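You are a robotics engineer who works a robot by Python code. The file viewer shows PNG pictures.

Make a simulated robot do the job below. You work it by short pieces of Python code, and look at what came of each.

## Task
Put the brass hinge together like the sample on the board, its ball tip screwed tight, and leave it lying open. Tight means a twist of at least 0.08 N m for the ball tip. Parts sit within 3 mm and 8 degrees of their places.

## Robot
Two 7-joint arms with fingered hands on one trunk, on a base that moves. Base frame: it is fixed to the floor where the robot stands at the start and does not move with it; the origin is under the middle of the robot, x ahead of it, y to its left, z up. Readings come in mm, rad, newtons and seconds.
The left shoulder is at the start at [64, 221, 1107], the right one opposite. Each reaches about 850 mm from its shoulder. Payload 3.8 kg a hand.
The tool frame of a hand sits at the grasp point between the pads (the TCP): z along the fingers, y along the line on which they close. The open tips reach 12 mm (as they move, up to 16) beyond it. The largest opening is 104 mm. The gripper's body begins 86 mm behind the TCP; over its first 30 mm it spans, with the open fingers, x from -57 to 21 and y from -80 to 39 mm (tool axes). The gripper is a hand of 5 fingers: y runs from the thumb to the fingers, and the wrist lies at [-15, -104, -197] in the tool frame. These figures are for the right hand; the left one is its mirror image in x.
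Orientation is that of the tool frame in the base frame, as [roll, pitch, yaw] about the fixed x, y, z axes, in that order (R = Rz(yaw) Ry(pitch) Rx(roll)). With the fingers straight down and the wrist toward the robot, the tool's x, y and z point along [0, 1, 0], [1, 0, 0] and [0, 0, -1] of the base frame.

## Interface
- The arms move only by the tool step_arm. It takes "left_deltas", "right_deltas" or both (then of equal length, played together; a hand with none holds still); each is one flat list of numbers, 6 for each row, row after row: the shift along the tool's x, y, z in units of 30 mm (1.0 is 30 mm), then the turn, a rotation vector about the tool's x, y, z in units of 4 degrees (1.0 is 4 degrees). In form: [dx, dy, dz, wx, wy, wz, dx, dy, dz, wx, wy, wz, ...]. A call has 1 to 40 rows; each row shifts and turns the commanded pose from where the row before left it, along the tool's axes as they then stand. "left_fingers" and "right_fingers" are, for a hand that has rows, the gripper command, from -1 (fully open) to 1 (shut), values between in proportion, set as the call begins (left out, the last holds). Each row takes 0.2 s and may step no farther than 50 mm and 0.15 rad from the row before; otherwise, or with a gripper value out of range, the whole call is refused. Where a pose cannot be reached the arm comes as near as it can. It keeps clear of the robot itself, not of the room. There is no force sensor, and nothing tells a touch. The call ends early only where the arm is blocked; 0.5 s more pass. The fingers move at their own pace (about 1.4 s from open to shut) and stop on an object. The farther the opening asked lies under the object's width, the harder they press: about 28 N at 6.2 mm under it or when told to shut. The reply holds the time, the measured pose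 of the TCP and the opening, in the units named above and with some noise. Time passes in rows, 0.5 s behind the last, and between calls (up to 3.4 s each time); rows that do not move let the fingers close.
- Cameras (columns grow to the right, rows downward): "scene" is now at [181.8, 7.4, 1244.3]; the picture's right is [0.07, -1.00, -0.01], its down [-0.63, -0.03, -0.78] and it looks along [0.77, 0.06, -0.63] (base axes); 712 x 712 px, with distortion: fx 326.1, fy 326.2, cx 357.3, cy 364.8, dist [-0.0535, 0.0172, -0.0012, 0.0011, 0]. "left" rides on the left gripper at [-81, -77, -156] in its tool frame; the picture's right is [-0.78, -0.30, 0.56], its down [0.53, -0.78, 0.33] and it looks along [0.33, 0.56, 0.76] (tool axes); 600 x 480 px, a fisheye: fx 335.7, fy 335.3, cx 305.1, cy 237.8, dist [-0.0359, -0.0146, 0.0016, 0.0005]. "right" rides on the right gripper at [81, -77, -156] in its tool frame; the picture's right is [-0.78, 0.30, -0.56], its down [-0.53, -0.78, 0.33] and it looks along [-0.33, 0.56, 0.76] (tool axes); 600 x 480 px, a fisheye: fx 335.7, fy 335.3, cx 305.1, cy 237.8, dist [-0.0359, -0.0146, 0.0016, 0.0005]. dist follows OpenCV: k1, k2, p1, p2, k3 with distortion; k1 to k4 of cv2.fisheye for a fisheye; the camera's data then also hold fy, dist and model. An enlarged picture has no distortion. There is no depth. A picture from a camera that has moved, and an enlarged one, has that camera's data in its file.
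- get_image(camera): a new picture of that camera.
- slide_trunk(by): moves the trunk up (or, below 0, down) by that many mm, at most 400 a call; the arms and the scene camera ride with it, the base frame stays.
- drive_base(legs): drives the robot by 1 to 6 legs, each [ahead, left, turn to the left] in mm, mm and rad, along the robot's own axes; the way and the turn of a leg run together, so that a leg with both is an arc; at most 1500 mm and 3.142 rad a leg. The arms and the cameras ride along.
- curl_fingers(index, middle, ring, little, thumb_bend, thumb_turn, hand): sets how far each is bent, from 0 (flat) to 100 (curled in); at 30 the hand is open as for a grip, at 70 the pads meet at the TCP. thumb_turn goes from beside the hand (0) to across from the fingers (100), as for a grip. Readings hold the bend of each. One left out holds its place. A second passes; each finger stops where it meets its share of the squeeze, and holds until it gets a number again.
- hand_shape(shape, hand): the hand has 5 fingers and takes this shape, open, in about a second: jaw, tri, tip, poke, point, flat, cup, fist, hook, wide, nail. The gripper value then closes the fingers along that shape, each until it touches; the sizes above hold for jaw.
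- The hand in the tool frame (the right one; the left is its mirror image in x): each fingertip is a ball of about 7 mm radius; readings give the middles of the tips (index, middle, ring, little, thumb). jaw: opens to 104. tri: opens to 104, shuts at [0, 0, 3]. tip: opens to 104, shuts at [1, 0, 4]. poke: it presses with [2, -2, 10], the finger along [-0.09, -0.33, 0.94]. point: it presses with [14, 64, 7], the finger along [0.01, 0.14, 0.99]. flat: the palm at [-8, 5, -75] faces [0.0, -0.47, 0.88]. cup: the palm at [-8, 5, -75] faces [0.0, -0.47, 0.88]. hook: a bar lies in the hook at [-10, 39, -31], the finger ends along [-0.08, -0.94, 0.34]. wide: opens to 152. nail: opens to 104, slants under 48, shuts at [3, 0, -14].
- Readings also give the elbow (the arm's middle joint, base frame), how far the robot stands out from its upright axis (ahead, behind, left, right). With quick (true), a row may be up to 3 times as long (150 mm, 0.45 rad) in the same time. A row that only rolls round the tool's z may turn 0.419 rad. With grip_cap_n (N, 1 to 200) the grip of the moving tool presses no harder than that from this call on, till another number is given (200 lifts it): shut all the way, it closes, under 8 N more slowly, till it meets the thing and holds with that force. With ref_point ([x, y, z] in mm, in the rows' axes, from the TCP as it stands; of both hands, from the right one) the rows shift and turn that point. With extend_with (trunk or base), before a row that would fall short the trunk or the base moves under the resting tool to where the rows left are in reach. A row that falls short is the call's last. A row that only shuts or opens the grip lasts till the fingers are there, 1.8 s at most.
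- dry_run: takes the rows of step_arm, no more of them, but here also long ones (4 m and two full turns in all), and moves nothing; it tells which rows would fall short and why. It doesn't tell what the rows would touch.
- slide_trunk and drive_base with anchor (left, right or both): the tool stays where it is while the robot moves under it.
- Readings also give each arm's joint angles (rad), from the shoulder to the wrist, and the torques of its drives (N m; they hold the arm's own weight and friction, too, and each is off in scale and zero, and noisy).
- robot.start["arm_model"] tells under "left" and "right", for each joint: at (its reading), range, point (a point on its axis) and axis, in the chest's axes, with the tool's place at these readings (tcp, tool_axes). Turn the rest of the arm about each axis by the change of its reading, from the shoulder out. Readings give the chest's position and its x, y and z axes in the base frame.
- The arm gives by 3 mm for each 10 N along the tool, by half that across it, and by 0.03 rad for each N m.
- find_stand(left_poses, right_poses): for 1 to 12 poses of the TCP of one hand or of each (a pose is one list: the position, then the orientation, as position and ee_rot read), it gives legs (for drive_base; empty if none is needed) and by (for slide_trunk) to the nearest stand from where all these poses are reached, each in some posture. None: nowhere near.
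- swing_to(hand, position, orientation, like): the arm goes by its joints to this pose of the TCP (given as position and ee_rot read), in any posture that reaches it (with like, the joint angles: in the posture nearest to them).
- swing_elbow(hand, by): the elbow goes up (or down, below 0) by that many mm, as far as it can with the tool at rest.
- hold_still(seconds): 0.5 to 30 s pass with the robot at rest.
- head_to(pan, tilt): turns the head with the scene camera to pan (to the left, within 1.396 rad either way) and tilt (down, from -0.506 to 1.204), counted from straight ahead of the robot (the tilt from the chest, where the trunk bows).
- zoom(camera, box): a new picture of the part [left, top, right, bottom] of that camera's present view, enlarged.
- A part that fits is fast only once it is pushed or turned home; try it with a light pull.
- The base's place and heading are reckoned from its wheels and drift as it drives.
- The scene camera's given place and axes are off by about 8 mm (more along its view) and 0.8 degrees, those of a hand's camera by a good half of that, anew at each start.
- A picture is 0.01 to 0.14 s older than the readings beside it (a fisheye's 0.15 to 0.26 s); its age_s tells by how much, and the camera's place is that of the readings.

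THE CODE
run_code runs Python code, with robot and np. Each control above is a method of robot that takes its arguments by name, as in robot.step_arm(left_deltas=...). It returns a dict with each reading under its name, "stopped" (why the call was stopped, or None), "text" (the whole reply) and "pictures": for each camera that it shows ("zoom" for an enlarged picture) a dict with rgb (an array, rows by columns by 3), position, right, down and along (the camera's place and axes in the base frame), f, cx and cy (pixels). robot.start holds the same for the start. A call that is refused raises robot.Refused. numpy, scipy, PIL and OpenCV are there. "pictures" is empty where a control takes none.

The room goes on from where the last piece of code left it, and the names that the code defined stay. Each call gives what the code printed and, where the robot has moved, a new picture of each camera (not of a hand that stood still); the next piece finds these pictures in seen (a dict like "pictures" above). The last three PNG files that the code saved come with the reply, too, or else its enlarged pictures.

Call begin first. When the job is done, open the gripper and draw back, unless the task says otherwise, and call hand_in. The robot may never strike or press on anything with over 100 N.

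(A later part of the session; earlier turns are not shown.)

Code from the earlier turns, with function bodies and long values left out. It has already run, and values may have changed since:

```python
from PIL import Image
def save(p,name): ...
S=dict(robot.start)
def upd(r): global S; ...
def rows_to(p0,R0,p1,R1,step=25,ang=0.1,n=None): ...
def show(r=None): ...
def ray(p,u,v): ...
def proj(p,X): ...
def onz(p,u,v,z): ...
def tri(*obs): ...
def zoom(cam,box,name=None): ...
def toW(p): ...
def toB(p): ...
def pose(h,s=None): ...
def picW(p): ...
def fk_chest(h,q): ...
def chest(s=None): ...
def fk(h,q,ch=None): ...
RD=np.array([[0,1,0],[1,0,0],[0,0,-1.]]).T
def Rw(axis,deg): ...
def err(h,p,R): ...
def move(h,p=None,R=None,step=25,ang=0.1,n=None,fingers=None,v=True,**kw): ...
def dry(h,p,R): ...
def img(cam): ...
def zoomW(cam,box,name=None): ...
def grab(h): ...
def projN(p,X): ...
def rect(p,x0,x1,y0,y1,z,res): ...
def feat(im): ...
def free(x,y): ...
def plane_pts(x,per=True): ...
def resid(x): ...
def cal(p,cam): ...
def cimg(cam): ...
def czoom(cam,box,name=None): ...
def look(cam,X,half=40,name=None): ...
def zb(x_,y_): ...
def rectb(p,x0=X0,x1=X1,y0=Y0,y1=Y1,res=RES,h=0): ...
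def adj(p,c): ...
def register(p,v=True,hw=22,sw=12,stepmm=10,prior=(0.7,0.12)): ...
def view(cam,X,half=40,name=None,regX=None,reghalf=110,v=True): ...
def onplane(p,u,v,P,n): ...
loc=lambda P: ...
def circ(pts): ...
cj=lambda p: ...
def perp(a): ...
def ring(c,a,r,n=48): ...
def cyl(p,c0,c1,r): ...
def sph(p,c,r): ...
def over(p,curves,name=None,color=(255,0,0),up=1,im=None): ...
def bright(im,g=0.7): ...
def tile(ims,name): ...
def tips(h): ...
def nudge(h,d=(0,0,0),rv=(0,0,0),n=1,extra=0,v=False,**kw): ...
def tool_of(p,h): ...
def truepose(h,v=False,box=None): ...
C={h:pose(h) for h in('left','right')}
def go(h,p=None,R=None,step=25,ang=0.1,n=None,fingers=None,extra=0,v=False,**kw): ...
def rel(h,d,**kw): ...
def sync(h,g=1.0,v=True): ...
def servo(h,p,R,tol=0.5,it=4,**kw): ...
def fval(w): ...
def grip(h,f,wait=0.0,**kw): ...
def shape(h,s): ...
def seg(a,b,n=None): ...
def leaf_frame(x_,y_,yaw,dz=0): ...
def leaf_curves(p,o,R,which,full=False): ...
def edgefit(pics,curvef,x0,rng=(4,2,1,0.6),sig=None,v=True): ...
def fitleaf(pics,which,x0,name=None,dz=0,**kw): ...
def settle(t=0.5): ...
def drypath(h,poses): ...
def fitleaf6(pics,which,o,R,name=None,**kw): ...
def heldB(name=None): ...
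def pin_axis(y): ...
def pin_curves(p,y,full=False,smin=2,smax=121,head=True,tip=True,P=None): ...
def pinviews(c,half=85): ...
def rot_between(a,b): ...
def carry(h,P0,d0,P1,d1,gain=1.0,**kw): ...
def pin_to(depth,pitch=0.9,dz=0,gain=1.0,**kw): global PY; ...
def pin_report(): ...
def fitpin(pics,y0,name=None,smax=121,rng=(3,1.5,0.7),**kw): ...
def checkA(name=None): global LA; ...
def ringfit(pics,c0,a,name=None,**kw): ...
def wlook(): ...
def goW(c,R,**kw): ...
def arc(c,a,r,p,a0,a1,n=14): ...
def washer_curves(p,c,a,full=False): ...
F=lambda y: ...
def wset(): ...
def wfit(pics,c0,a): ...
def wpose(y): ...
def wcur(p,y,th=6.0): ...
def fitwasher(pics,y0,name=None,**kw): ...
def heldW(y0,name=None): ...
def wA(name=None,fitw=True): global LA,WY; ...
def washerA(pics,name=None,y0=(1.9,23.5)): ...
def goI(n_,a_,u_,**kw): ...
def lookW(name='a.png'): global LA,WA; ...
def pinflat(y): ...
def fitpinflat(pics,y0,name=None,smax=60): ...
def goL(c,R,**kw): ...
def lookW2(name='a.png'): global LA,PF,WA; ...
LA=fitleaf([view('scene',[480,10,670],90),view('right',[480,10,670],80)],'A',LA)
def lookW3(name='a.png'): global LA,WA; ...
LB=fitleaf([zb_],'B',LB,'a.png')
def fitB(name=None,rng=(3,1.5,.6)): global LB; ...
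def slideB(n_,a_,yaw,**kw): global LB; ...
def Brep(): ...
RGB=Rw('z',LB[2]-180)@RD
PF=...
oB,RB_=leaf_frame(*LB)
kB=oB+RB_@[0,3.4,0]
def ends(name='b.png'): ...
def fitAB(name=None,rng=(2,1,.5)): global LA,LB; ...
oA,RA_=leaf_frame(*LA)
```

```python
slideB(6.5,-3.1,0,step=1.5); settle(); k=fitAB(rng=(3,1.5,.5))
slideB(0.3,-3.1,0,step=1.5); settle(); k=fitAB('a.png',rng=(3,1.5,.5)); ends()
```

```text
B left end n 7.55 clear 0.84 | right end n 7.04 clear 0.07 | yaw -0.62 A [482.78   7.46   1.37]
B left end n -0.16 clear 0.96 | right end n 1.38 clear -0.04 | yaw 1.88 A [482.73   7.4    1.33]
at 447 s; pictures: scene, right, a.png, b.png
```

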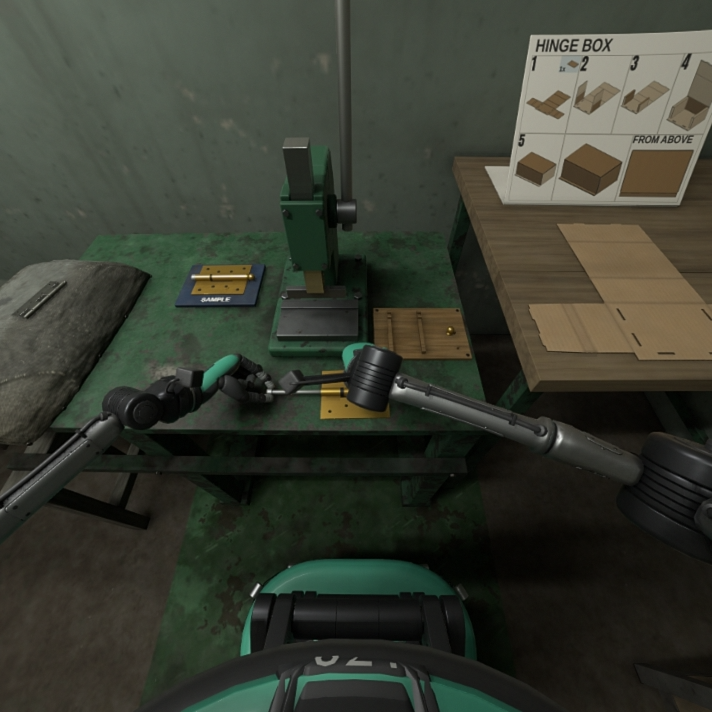

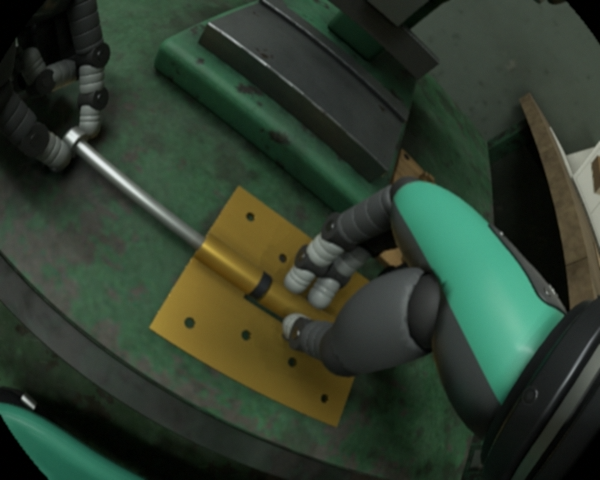

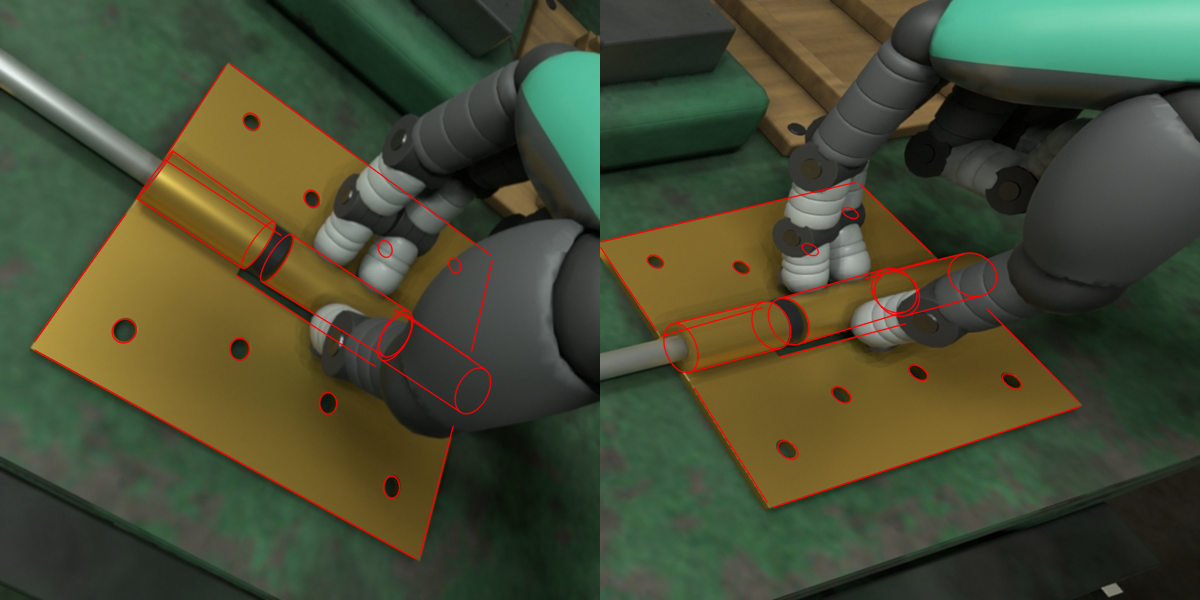

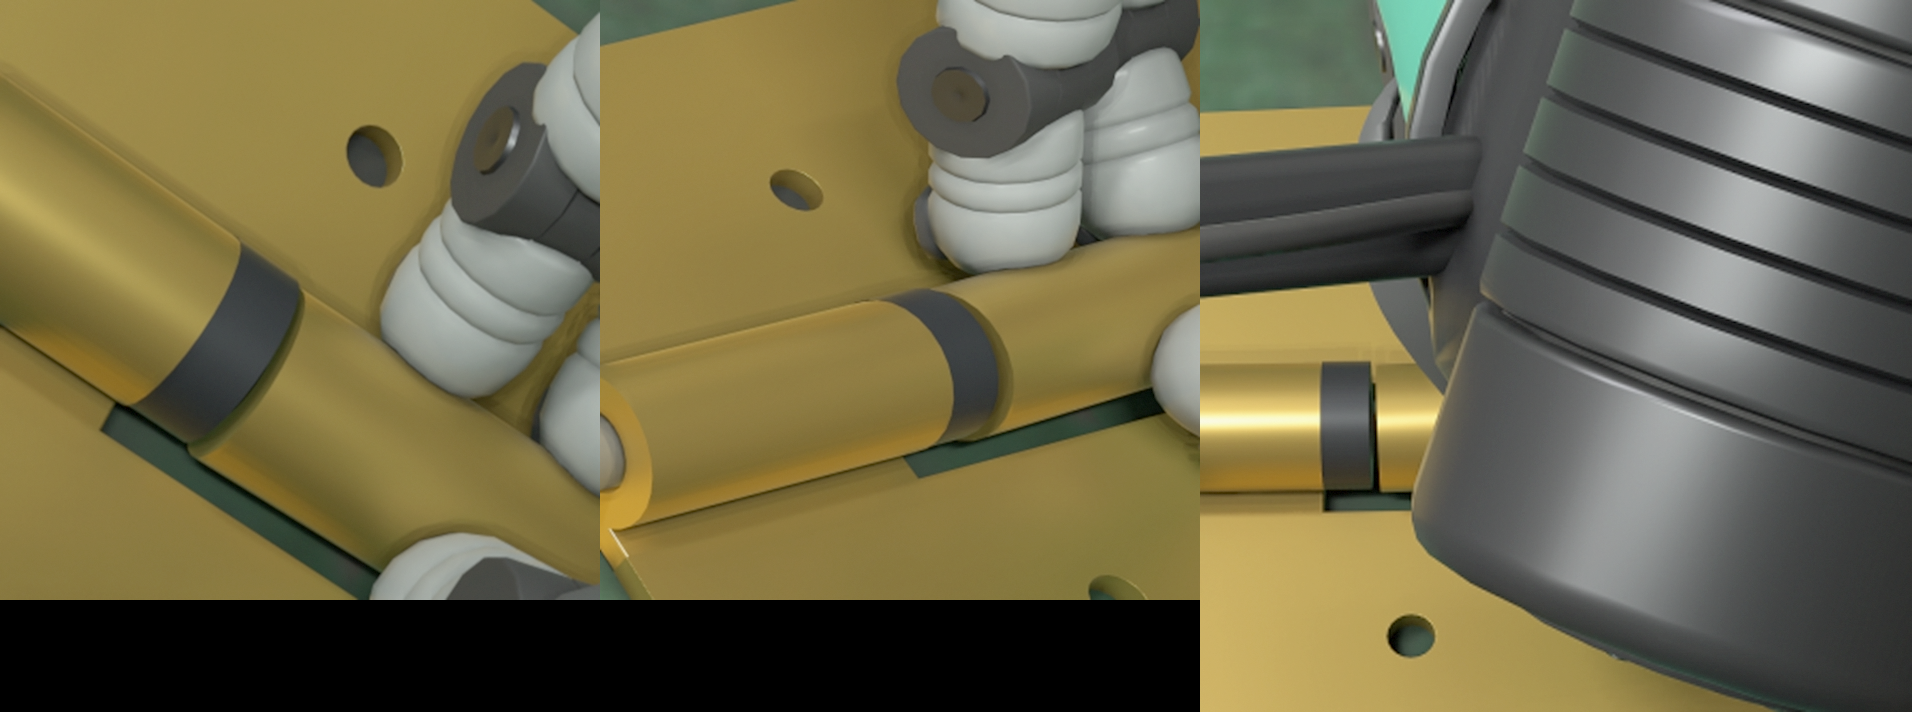

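```python
slideB(0.1,-3.2,0,step=1.5,gain=0.6); settle(); k=fitAB(rng=(3,1.5,.5))
grip('right',fval(26),wait=0.5); rel('right',[0,0,30],step=7); go('right',[490,-110,740],RD); settle()
k=fitAB(); oA,RA_=leaf_frame(*LA)
ws=view('scene',oA,68,regX=[480,10,668]); LA=fitleaf([ws],'A',LA); LB=fitleaf([ws],'B',LB); Brep()
w2=view('scene',oA,36,regX=[480,10,668]); tile([ws['rgb'],w2['rgb']],'a.png')
```

```text
B left end n -0.83 clear 0.96 | right end n 0.65 clear -0.03 | yaw 1.81 A [482.74   7.42   1.31]
right width 25.5 [60.0, 60.0, 95.0, 96.0, 61.0, 100.0] [[8.6, 21.2, 3.5], [-8.5, 19.8, 3.9], [-0.7, -21.4, 2.8]]
B left end n -0.76 clear 1.04 | right end n 0.65 clear -0.12 | yaw 1.73 A [482.81   7.4    1.36]
reg scene 50 shift [0.02 0.01] c [ 0.6  -0.18 -0.28 -0.01 -0.06 -0.01] res 0.055
fit [482.85   7.51   1.38] n 183 inl 1.0
fit [482.54   7.24 183.11] n 182 inl 0.99
B left end n -0.92 clear 1.12 | right end n 0.49 clear -0.20 | yaw 1.73 A [482.85   7.51   1.38]
reg scene 50 shift [0.03 0.  ] c [ 0.61 -0.15 -0.27 -0.01 -0.06 -0.02] res 0.063
at 453 s; pictures: scene, right, a.png
```

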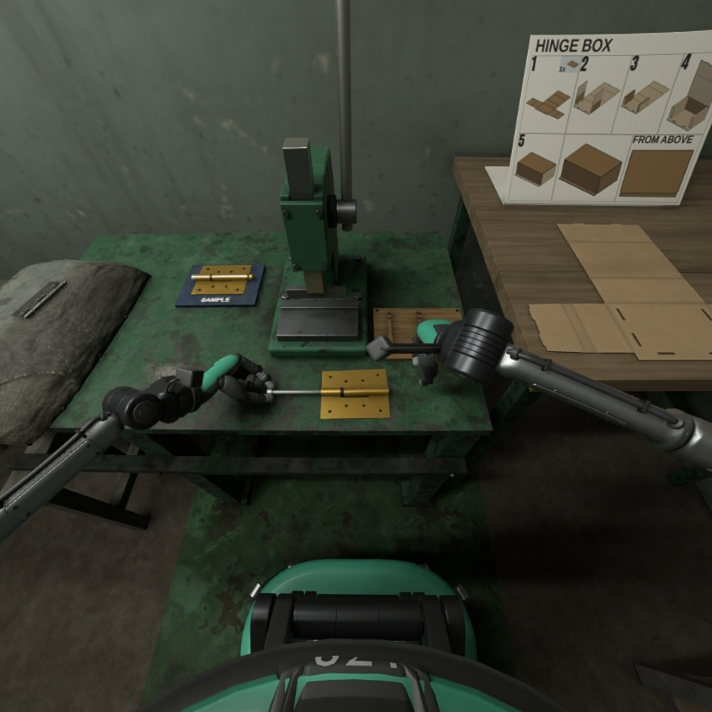

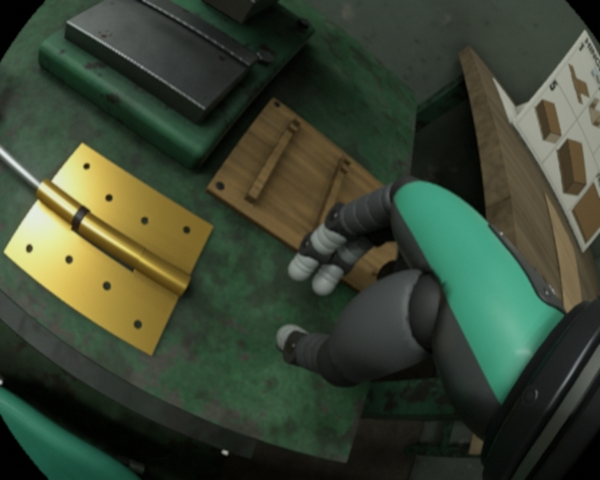

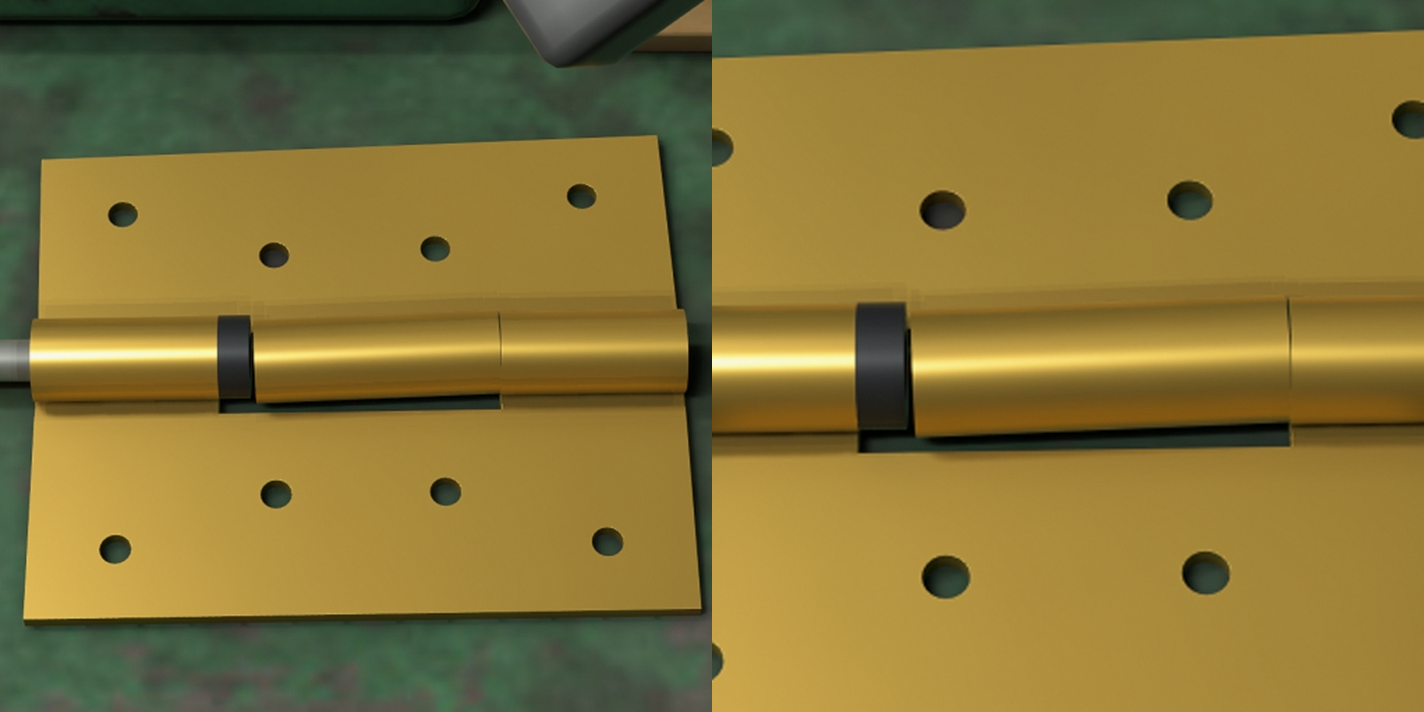

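```python
def status(name=None):
    global LA,LB,PF
    oA,RA_=leaf_frame(*LA)
    ws=view('scene',oA,72,regX=[480,oA[1]-20,668],v=False); wr=view('right',oA,72,regX=[490,oA[1]-30,668],v=False)
    LA=fitleaf([ws,wr],'A',LA,v=False,rng=(3,1.5,.5)); LB=fitleaf([ws,wr],'B',LB,v=False,rng=(3,1.5,.5)); Brep()
    hp=view('left',[*PF[:2],676],40,regX=[490,PF[1],668],v=False); oA,RA_=leaf_frame(*LA)
    PF=fitpinflat([hp],PF,smax=max(7,min(30,PF[1]-oA[1]-66)))
    if name: tile([ws['rgb'],bright(over(hp,pin_curves(hp,pinflat(PF),True)))],name)
def pushpin(d,side=0,step=2):
    oA,RA_=leaf_frame(*LA); v=RA_@[side,-d,0]; rel('left',v+[0,0,zb(*(PF[:2]+v[:2]))-zb(*PF[:2])],step=step); PF[:2]+=v[:2]; settle()
pushpin(16,-0.6,step=1.5); status('a.png')
```

```text
B left end n -0.42 clear 1.10 | right end n 0.86 clear -0.18 | yaw 1.57 A [482.5    7.39   1.52]
pin head [479.   146.31   1.42] side 0.19 tip beyond inner face 19.19 head gap 76.86
at 456 s; pictures: scene, left, a.png
```

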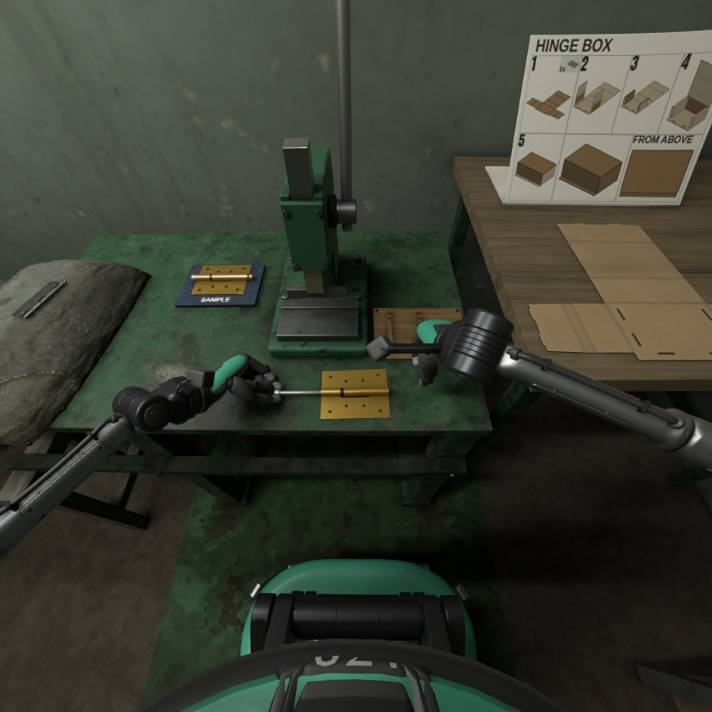

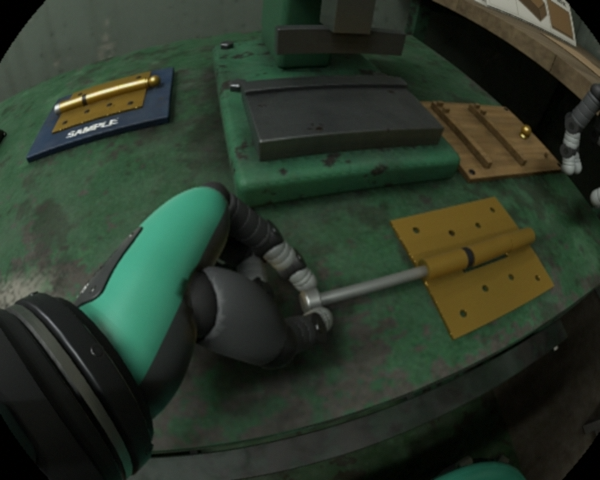

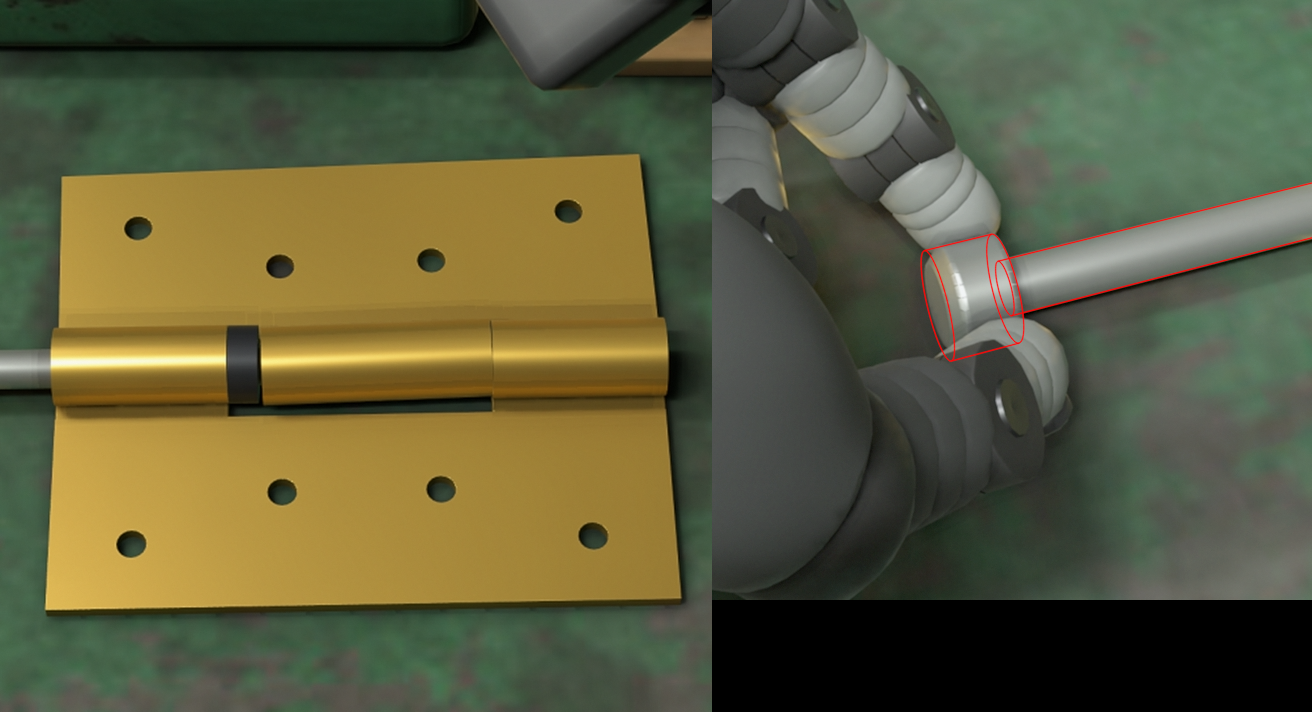

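```python
pushpin(28,0,step=3); status()
pushpin(20,0,step=2); status('a.png')
```

```text
B left end n -0.31 clear 1.14 | right end n 0.90 clear -0.23 | yaw 1.48 A [482.42   7.49   1.64]
pin head [478.97 117.71   1.71] side -0.29 tip beyond inner face 47.88 head gap 48.17
B left end n -0.19 clear 1.16 | right end n 0.89 clear -0.24 | yaw 1.32 A [482.42   7.48   1.62]
pin head [479.66  99.08   2.13] side -0.16 tip beyond inner face 66.51 head gap 29.54
at 462 s; pictures: scene, left, a.png
```

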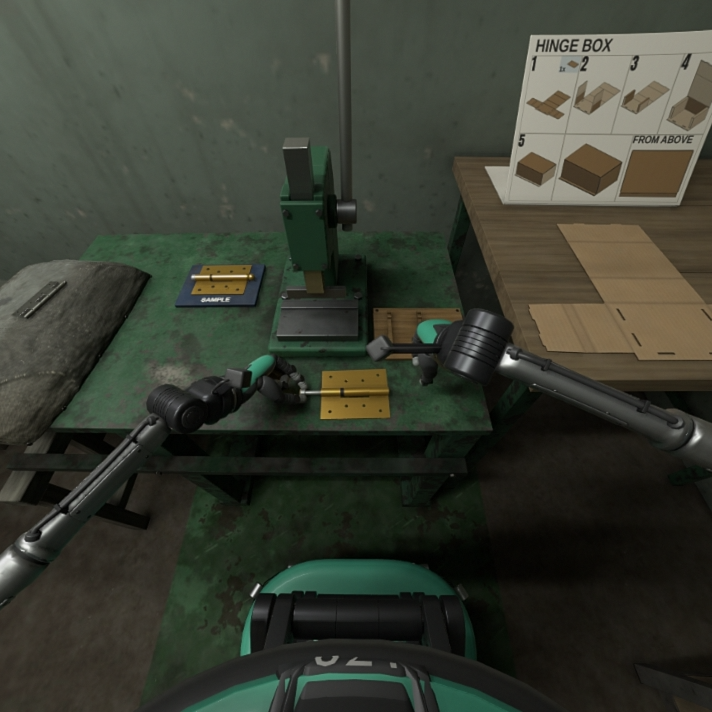

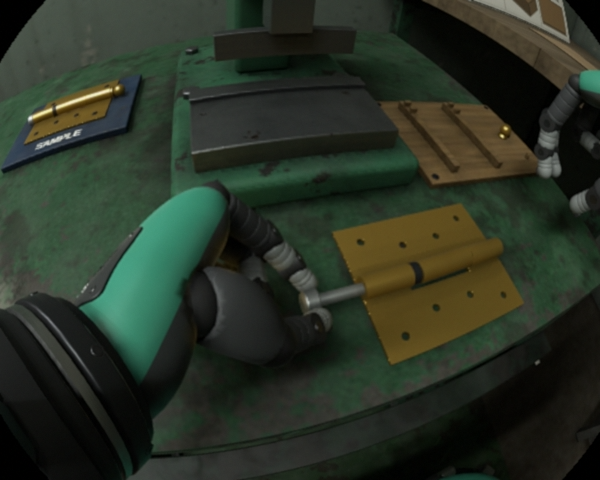

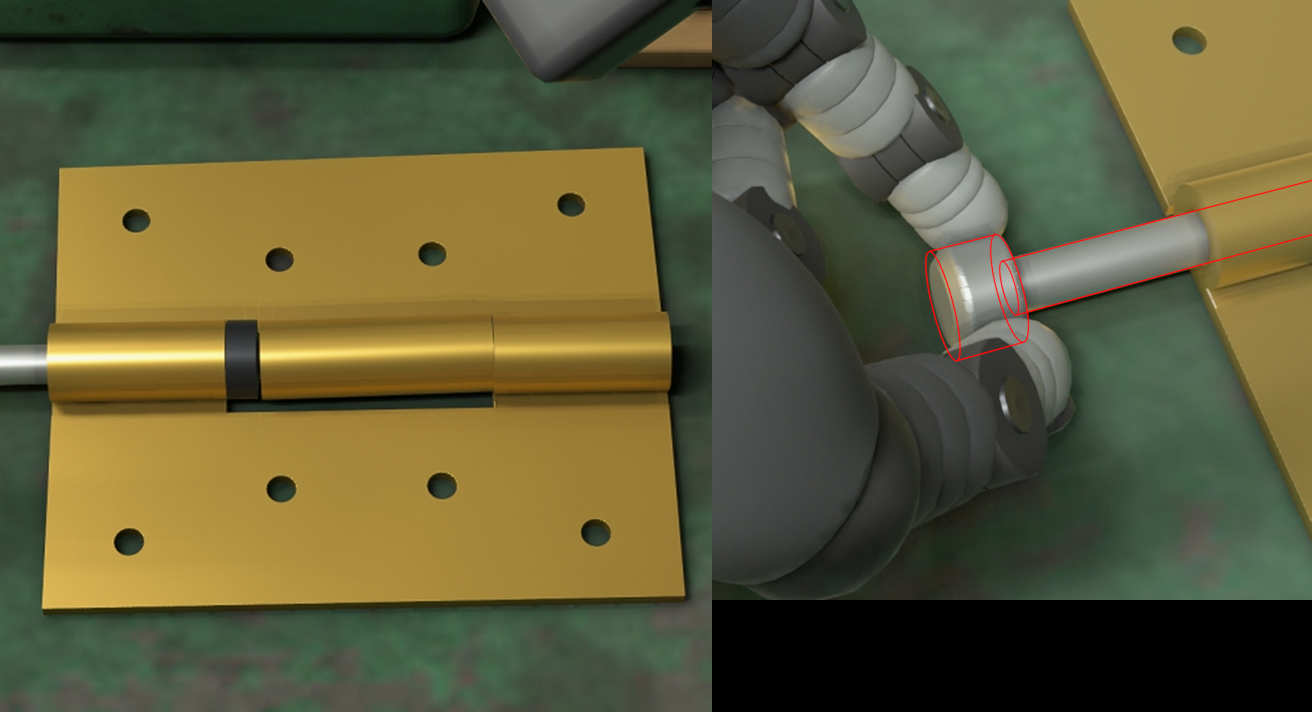

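```python
pushpin(25,0,step=3); status()
oA,RA_=leaf_frame(*LA); gap=(RA_.T@(np.array(pinflat(PF)[:3])-oA))[1]-62.1
pushpin(gap+1.0,0,step=1.2); status()
oA,RA_=leaf_frame(*LA)
a=view('left',oA+RA_@[0,62,0],22,regX=[490,110,668],v=False); b=view('right',oA+RA_@[0,-64,0],20,regX=[490,-40,668],v=False); c=view('scene',oA,80,regX=[480,-20,668],v=False)
tile([bright(p['rgb']) for p in(a,b,c)],'a.png')
```

```text
B left end n -0.19 clear 1.16 | right end n 0.86 clear -0.25 | yaw 1.30 A [482.38   7.47   1.66]
pin head [480.55  74.21   1.36] side 0.11 tip beyond inner face 91.38 head gap 4.67
B left end n -0.24 clear 0.62 | right end n 0.76 clear 0.29 | yaw 1.22 A [482.56   6.27   1.74]
pin head [480.67  68.77   6.07] side 0.00 tip beyond inner face 95.62 head gap 0.43
at 467 s; pictures: scene, left, a.png
```

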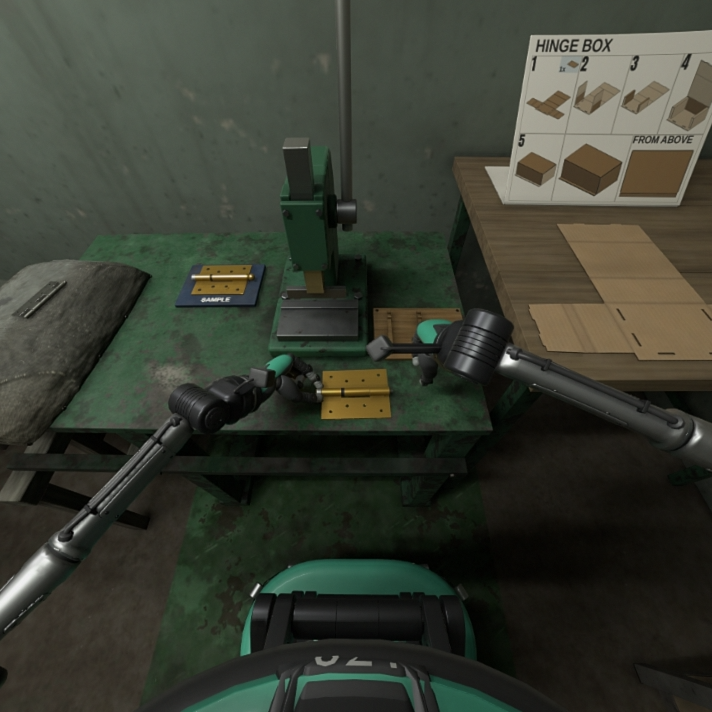

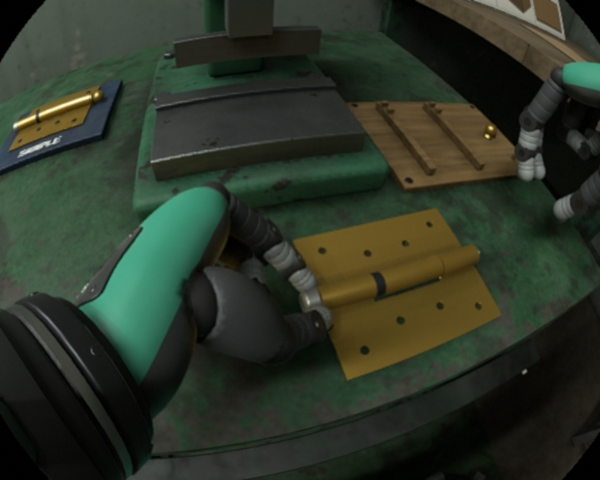

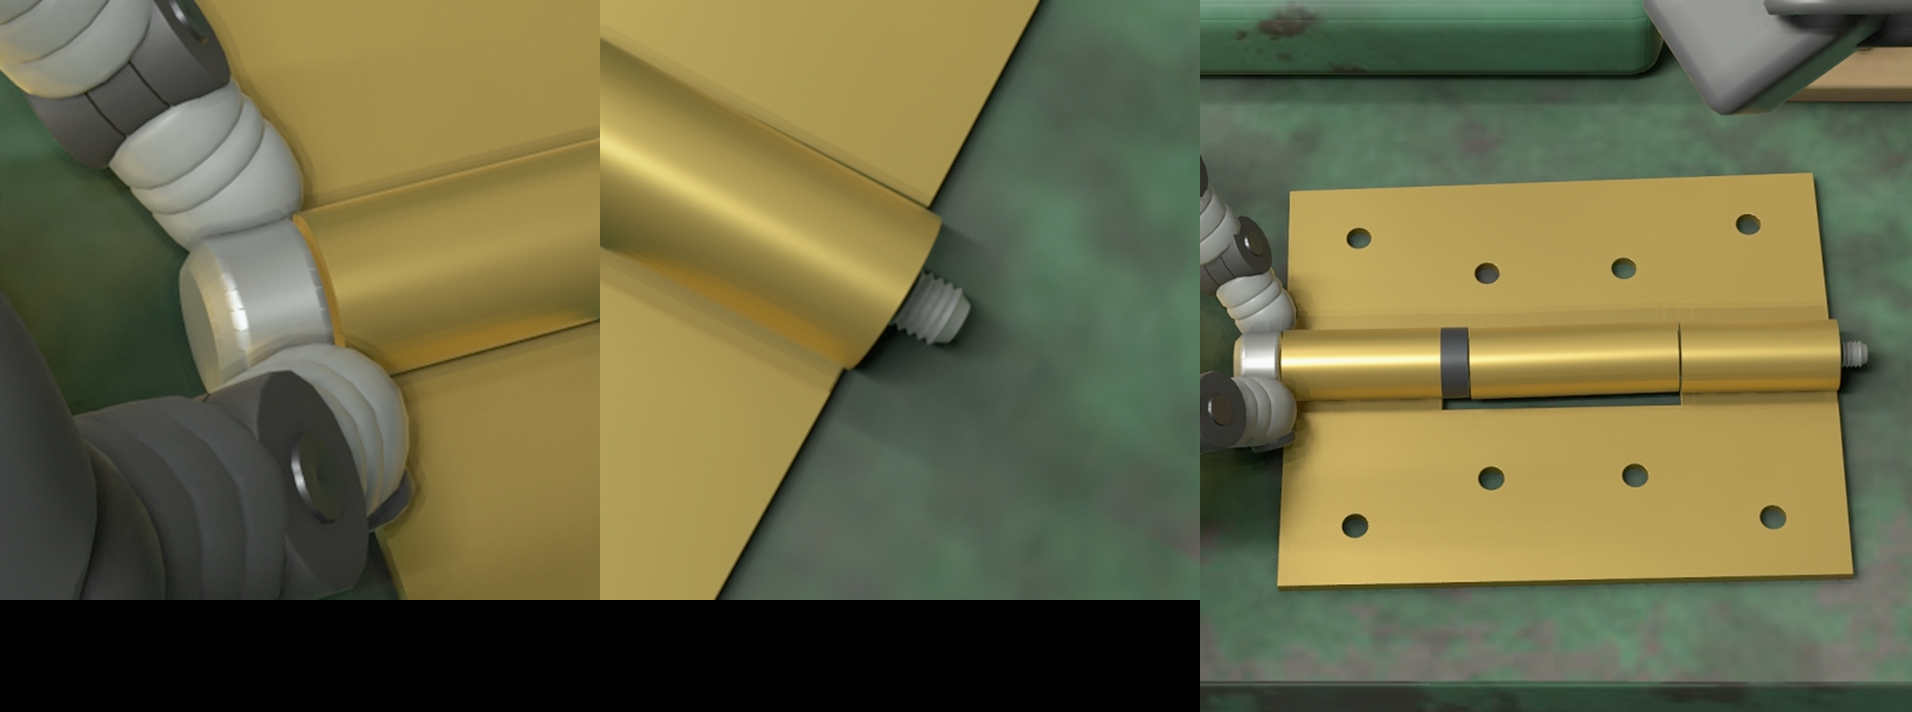

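```python
go('right',[430,-225,840],RD)
grip('left',fval(27),wait=0.5); rel('left',[0,12,14],step=5); rel('left',[0,10,35],step=12)
oA,RA_=leaf_frame(*LA); kM=oA+RA_@[0,-2,0]; RM=RA_@RD
go('left',kM+[0,40,55],RM); shape('left','tri'); grip('left',fval(28))
go('left',kM+[0.4,0,30],RM); settle(); sync('left')
def fitH(pics,name=None,rng=(3,1.5,.5)):
    global LA,LB
    LA=fitleaf(pics,'A',LA,v=False,rng=rng); LB=fitleaf(pics,'B',LB,v=False,rng=rng); Brep()
    if name: tile([over(p,leaf_curves(p,*leaf_frame(*LA),'A',True)+leaf_curves(p,*leaf_frame(*LB),'B',True)) for p in pics],name)
fitH([view('left',oA,72,regX=[490,-60,668])])
go('left',kM+[0.4,0,12],RM,step=7)
t=servo('left',kM+[0.4,0,7.9],RM,it=2,tol=0.7,step=3)
fitH([view('left',oA,72,regX=[490,-60,668])],'a.png')
for yy in(-50,):
    RX=lambda ph:Rw('x',ph)@Rw('y',-90)@RD
    print(drypath('right',[([380,-150,780],Rw('z',90)@RD),([370,yy,700],RX(-90)),([385,yy,676.5],RX(-140)),([385,yy,676.5],RX(-190)),([385,yy,676.5],RX(-230)),([385,yy,676.5],RX(-140)),([385,yy,676.5],RX(-60)),([385,yy,676.5],RX(-30))]))
```

```text
left width 29.0 [57.0, 93.0, 95.0, 96.0, 59.0, 100.0] [[0.7, 23.5, 3.3], [10.1, -4.1, -46.7], [0.8, -21.5, 2.5]]
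left width 26.4 [59.0, 59.0, 95.0, 96.0, 60.0, 100.0] [[-9.0, 21.2, 4.1], [8.9, 20.7, 3.7], [0.3, -19.9, 3.4]]
left true [481.85   6.05 707.9 ] off [-1.17  1.78  1.45] [ 0.09  0.16 -0.08]
reg left 170 shift [0.2  1.68] c [-2.79  0.57 -1.36 -0.16  0.01 -0.  ] res 0.1
B left end n -0.13 clear 1.06 | right end n 0.70 clear -0.15 | yaw 1.02 A [482.48   6.08   1.73]
left servo 2 true [482.23   4.08 684.95] off [-0.79 -0.19  0.61] [-0.23 -0.11 -0.01]
reg left 189 shift [0.6  0.89] c [-2.47 -0.09 -1.5  -0.2   0.06 -0.03] res 0.1
B left end n -0.19 clear 1.05 | right end n 0.60 clear -0.14 | yaw 0.96 A [482.45   6.01   1.76]
right hand would fall short: row 4, 5, 6, 7, 8, 9, 10, 11, 12, 13, 14 (row 4: the arm would meet the robot's body; short by 10.0 mm and 0.122 rad; no clear posture reaches the last pose from here; it does with the base 0.0 mm ahead and 100.0 to the left; it does with the tool turned by [0.035, -0.052, 0.244] rad about the base axes; with extend_with the robot looks for a place from which the rows are in reach)
at 483 s; pictures: scene, right, left, a.png
```

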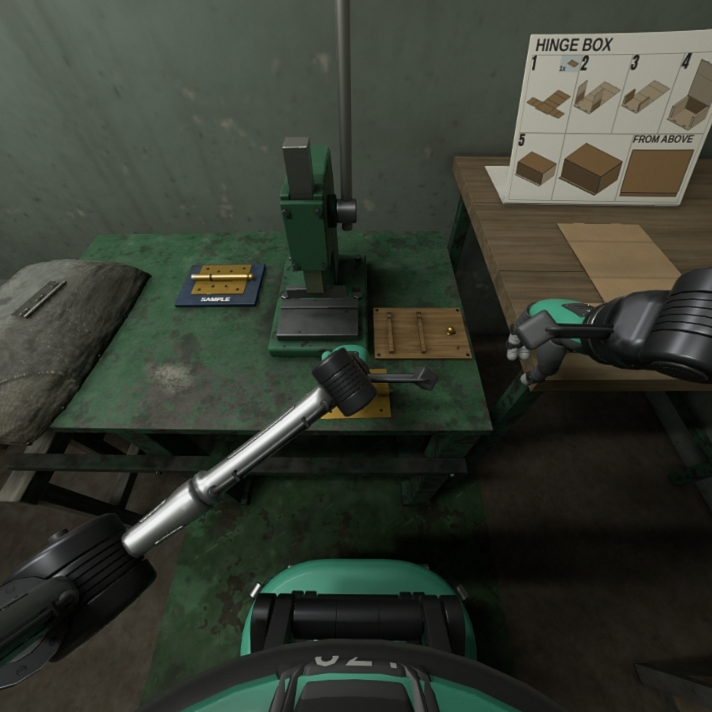

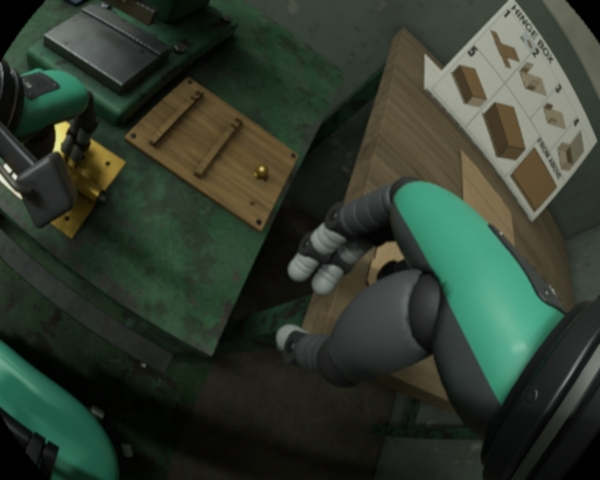

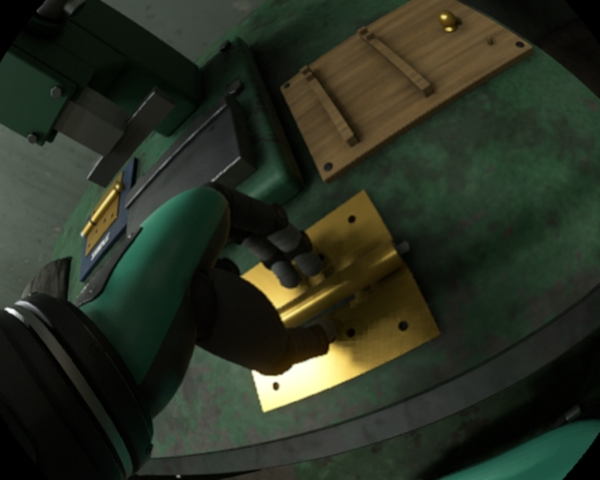

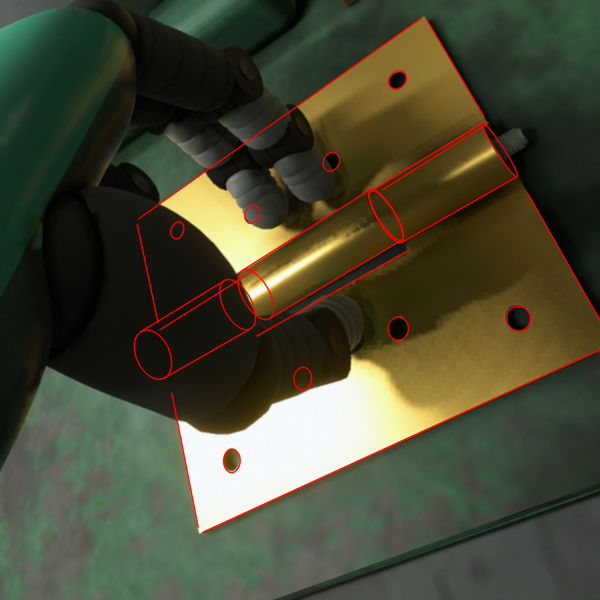

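```python
import time, inspect
ps=cimg('scene'); pl=cimg('left'); pr=cimg('right')
Image.fromarray(ps['rgb']).save('a.png')
tile([pl['rgb'],pr['rgb']],'b.png')
p=look('scene',[540,-60,680],200,'c.png')
show()
print(S['chest position'],toW(S['chest position']),S['stands out'],S['trunk travel left (down, up)'])
am=robot.start['arm_model']
for j in am['right']['joints'] if 'joints' in am['right'] else am['right']: print(j if isinstance(j,dict) else (j,am['right'][j]))
```

```text
left [663.3 113.1 683.2] [3.137 0.006 2.167] w 29.3 q [0.511, 0.248, -0.874, 1.824, -0.119, -1.431, 0.939]
right [ 742.7 -108.6  839.3] [-3.139  0.004  2.141] w 25.5 q [0.812, 1.391, -0.812, 2.47, 0.759, -1.248, 1.11]
[285.1, -132.0, 1101.2] [  31.147    0.29  1101.2  ] [539.0, 366.0, 352.0, 575.0] [-178.0, 278.0]
('at', [0.47037, 0.05027, -0.37664, 2.33787, -0.09529, -1.97955, 0.33231])
('range', [[-1.15192, 2.96706], [-0.40143, 2.56563], [-2.56563, 2.56563], [0.03491, 2.51327], [-2.86234, 2.86234], [-2.00713, 2.00713], [-3.00197, 3.00197]])
('point', [[39.7, -152.2, 0.2], [39.7, -221.2, 0.2], [79.4, -225.6, -77.8], [196.7, -225.0, -247.8], [253.8, -187.1, -163.0], [318.2, -120.3, 39.9], [358.9, -120.3, 2.9]])
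('axis', [[0.0, -1.0, -0.0001], [-0.8913, 0.0, -0.4534], [0.4528, -0.0502, -0.8902], [0.3067, -0.9287, 0.2084], [0.2885, 0.2993, 0.9095], [0.219, -0.9453, 0.2417], [0.7406, -0.0002, -0.672]])
('slides', [False, False, False, False, False, False, False])
('tcp', [457.7, -105.4, -134.3])
('tool_axes', [[0.0002, 1.0, -0.0001], [0.9823, -0.0002, 0.1871], [0.1871, -0.0001, -0.9823]])
at 483 s; pictures: a.png, b.png, c.png
```

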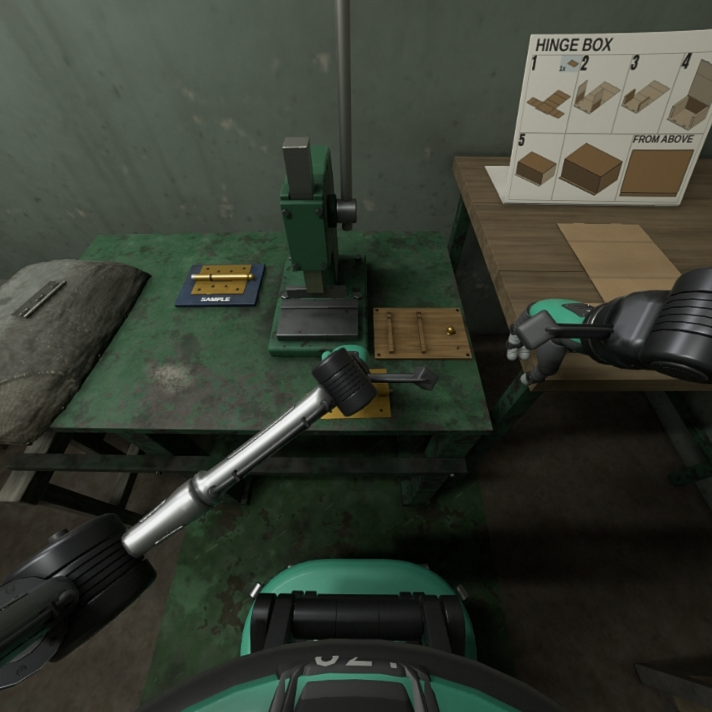

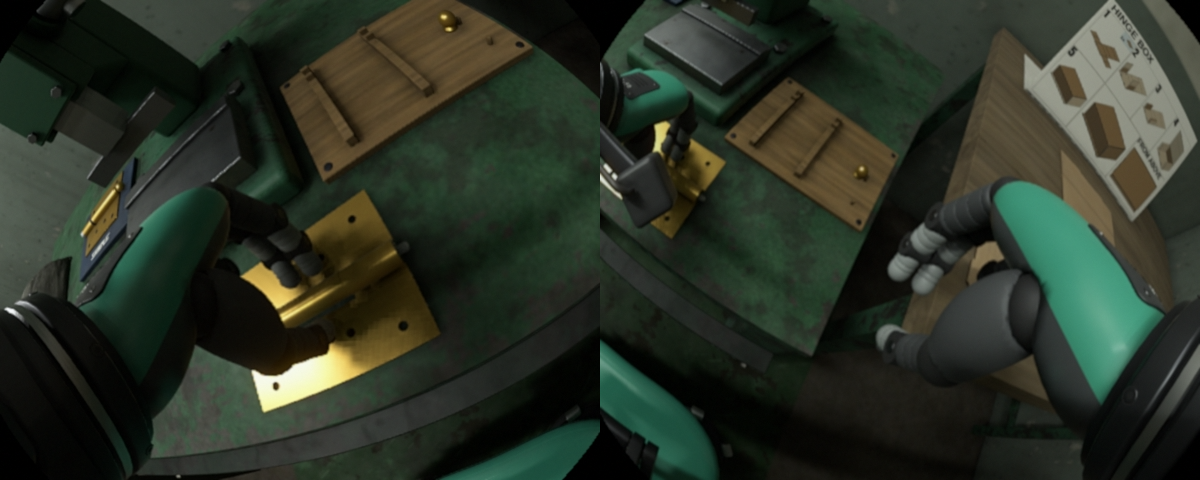

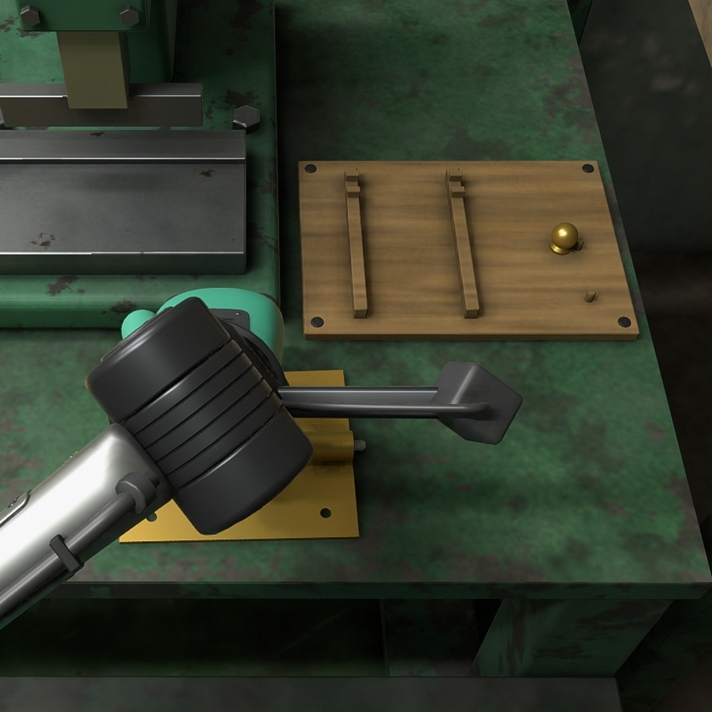

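```python
def RXy(ps,ph): return Rw('z',ps)@RX(ph)
def dryfull(h,poses,ang=0.8):
    p0,R0=C[h]; rows=[]; idx=[]
    for p,R in poses:
        p=np.array(p,float); rows+=rows_to(p0,R0,p,R,1000,ang); p0,R0=p,R; idx.append(len(rows)//6)
    r=robot.dry_run(**{h+'_deltas':rows}); return r,idx
for (x_,y_,ps) in [(390,-170,0),(390,-130,0),(390,-130,15),(390,-100,20),(390,-170,15)]:
    P=np.array([x_,y_,676.5]); d=Rw('z',ps)@[1,0,0]
    poses=[((370,-225,800),RD),(P-d*30+[0,0,40],Rw('z',ps)@Rw('y',-45)@Rw('z',90)@RD),(P-d*10,RXy(ps,-90))]
    r,idx=dryfull('right',poses+[(P,RXy(ps,ph)) for ph in(-120,-150,-180,-210,-240,-270,-300)])
    print(x_,y_,ps,idx,'\n  ',r['text'][:700])
    r,idx=dryfull('right',poses+[(P,RXy(ps,ph)) for ph in(-60,-30,0,30,60,90,120)])
    print('  +',idx,r['text'][:700])
print(r.keys())
```

```text
390 -170 0 [1, 4, 5, 6, 7, 8, 9, 10, 11, 12] 
   right hand would fall short: row 1, 2, 3, 4, 5, 6, 10, 11, 12 (row 1: joint 4 at its end (1 is at the shoulder); short by 53.0 mm and 0.0 rad; no clear posture reaches the last pose from here; it does with the base 0.0 mm ahead and 100.0 to the left; with extend_with the robot looks for a place from which the rows are in reach)
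right fingertips at the last pose, as now bent (base frame): [[689.0, -91.0, 694.0], [694.0, -99.0, 679.0], [635.0, -118.0, 652.0], [632.0, -125.0, 642.0], [672.0, -66.0, 666.0]]
  + [1, 4, 5, 6, 7, 8, 9, 10, 11, 12] right hand would fall short: row 1, 2, 3, 4, 5, 6, 9, 10, 11, 12 (row 1: joint 4 at its end (1 is at the shoulder); short by 53.0 mm and 0.0 rad; the last pose is in reach with the trunk moved by -50.0 mm; with extend_with the robot looks for a place from which the rows are in reach)
right fingertips at the last pose, as now bent (base frame): [[694.0, -99.0, 674.0], [689.0, -91.0, 659.0], [622.0, -97.0, 659.0], [613.0, -95.0, 650.0], [672.0, -66.0, 687.0]]
390 -130 0 [1, 4, 5, 6, 7, 8, 9, 10, 11, 12] 
   right hand would fall short: row 1, 2, 3, 4, 5, 6, 10, 11, 12 (row 1: joint 4 at its end (1 is at the shoulder); short by 53.0 mm and 0.0 rad; no clear posture reaches the last pose from here; it does with the base -71.0 mm ahead and 71.0 to the left and the trunk moved by -150.0; with extend_with the robot looks for a place from which the rows are in reach)
right fingertips at the last pose, as now bent (base frame): [[668.0, -57.0, 694.0], [672.0, -65.0, 679.0], [613.0, -84.0, 652.0], [611.0, -92.0, 642.0], [650.0, -32.0, 666.0]]
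  + [1, 4, 5, 6, 7, 8, 9, 10, 11, 12] right hand would fall short: row 1, 2, 3, 4, 5, 6, 8, 9, 10, 11, 12 (row 1: joint 4 at its end (1 is at the shoulder); short by 53.0 mm and 0.0 rad; the last pose is in reach with the trunk moved by -50.0 mm; with extend_with the robot looks for a place from which the rows are in reach)
right fingertips at the last pose, as now bent (base frame): [[672.0, -65.0, 674.0], [667.0, -57.0, 659.0], [600.0, -63.0, 659.0], [592.0, -61.0, 650.0], [650.0, -32.0, 687.0]]
390 -130 15 [1, 4, 5, 6, 7, 8, 9, 10, 11, 12] 
   right hand would fall short: row 1, 2, 3, 4, 10, 11, 12 (row 1: joint 4 at its end (1 is at the shoulder); short by 53.0 mm and 0.0 rad; no clear posture reaches the last pose from here; it does with the base 0.0 mm ahead and 100.0 to the left; it does with the tool turned by [-0.192, 0.175, 0.454] rad about the base axes; with extend_with the robot looks for a place from which the rows are in reach)
right fingertips at the last pose, as now bent (base frame): [[669.0, -54.0, 694.0], [676.0, -61.0, 679.0], [624.0, -95.0, 651.0], [623.0, -102.0, 641.0], [646.0, -34.0, 666.0]]
  + [1, 4, 5, 6, 7, 8, 9, 10, 11, 12] right hand would fall short: row 1, 2, 3, 4, 9, 10, 11, 12 (row 1: joint 4 at its end (1 is at the shoulder); short by 53.0 mm and 0.0 rad; the last pose is in reach with the trunk moved by -100.0 mm; with extend_with the robot looks for a place from which the rows are in reach)
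right fingertips at the last pose, as now bent (base frame): [[676.0, -61.0, 674.0], [669.0, -55.0, 659.0], [606.0, -78.0, 659.0], [597.0, -78.0, 650.0], [646.0, -34.0, 687.0]]
390 -100 20 [1, 4, 5, 6, 7, 8, 9, 10, 11, 12] 
   right hand would fall short: row 1, 2, 3, 4, 10, 11, 12 (row 1: joint 4 at its end (1 is at the shoulder); short by 53.0 mm and 0.0 rad; no clear posture reaches the last pose from here; it does with the base -71.0 mm ahead and 71.0 to the left; it does with the tool turned by [0.105, -0.087, 0.506] rad about the base axes; with extend_with the robot looks for a place from which the rows are in reach)
right fingertips at the last pose, as now bent (base frame): [[654.0, -28.0, 694.0], [661.0, -34.0, 679.0], [612.0, -72.0, 652.0], [612.0, -80.0, 642.0], [628.0, -10.0, 666.0]]
  + [1, 4, 5, 6, 7, 8, 9, 10, 11, 12] right hand would fall short: row 1, 2, 3, 4, 9, 10, 11, 12 (row 1: joint 4 at its end (1 is at the shoulder); short by 53.0 mm and 0.0 rad; the last pose is in reach with the trunk moved by -100.0 mm; with extend_with the robot looks for a place from which the rows are in reach)
right fingertips at the last pose, as now bent (base frame): [[661.0, -34.0, 674.0], [654.0, -28.0, 659.0], [592.0, -57.0, 659.0], [584.0, -58.0, 650.0], [628.0, -10.0, 687.0]]
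390 -170 15 [1, 4, 5, 6, 7, 8, 9, 10, 11, 12] 
   right hand would fall short: row 1, 2, 3, 4, 5, 6, 7, 8, 9, 10, 11, 12 (row 1: joint 4 at its end (1 is at the shoulder); short by 53.0 mm and 0.0 rad; no clear posture reaches the last pose from here; it does with the base 71.0 mm ahead and 71.0 to the left; it does with the tool turned by [-0.192, 0.175, 0.454] rad about the base axes; with extend_with the robot looks for a place from which the rows are in reach)
right fingertips at the last pose, as now bent (base frame): [[691.0, -88.0, 694.0], [698.0, -94.0, 679.0], [646.0, -128.0, 652.0], [645.0, -136.0, 641.0], [667.0, -68.0, 666.0]]
  + [1, 4, 5, 6, 7, 8, 9, 10, 11, 12] right hand would fall short: row 1, 2, 3, 4, 5, 6, 7, 8, 9, 10, 11, 12 (row 1: joint 4 at its end (1 is at the shoulder); short by 53.0 mm and 0.0 rad; the last pose is in reach with the trunk moved by -100.0 mm; with extend_with the robot looks for a place from which the rows are in reach)
right fingertips at the last pose, as now bent (base frame): [[698.0, -94.0, 674.0], [691.0, -88.0, 659.0], [627.0, -111.0, 659.0], [618.0, -112.0, 650.0], [667.0, -68.0, 687.0]]
dict_keys(['stopped', 'text', 'right hand would fall short', 'right fingertips at the last pose, as now bent (base frame)', 'pictures'])
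at 483 s; pictures: scene
```

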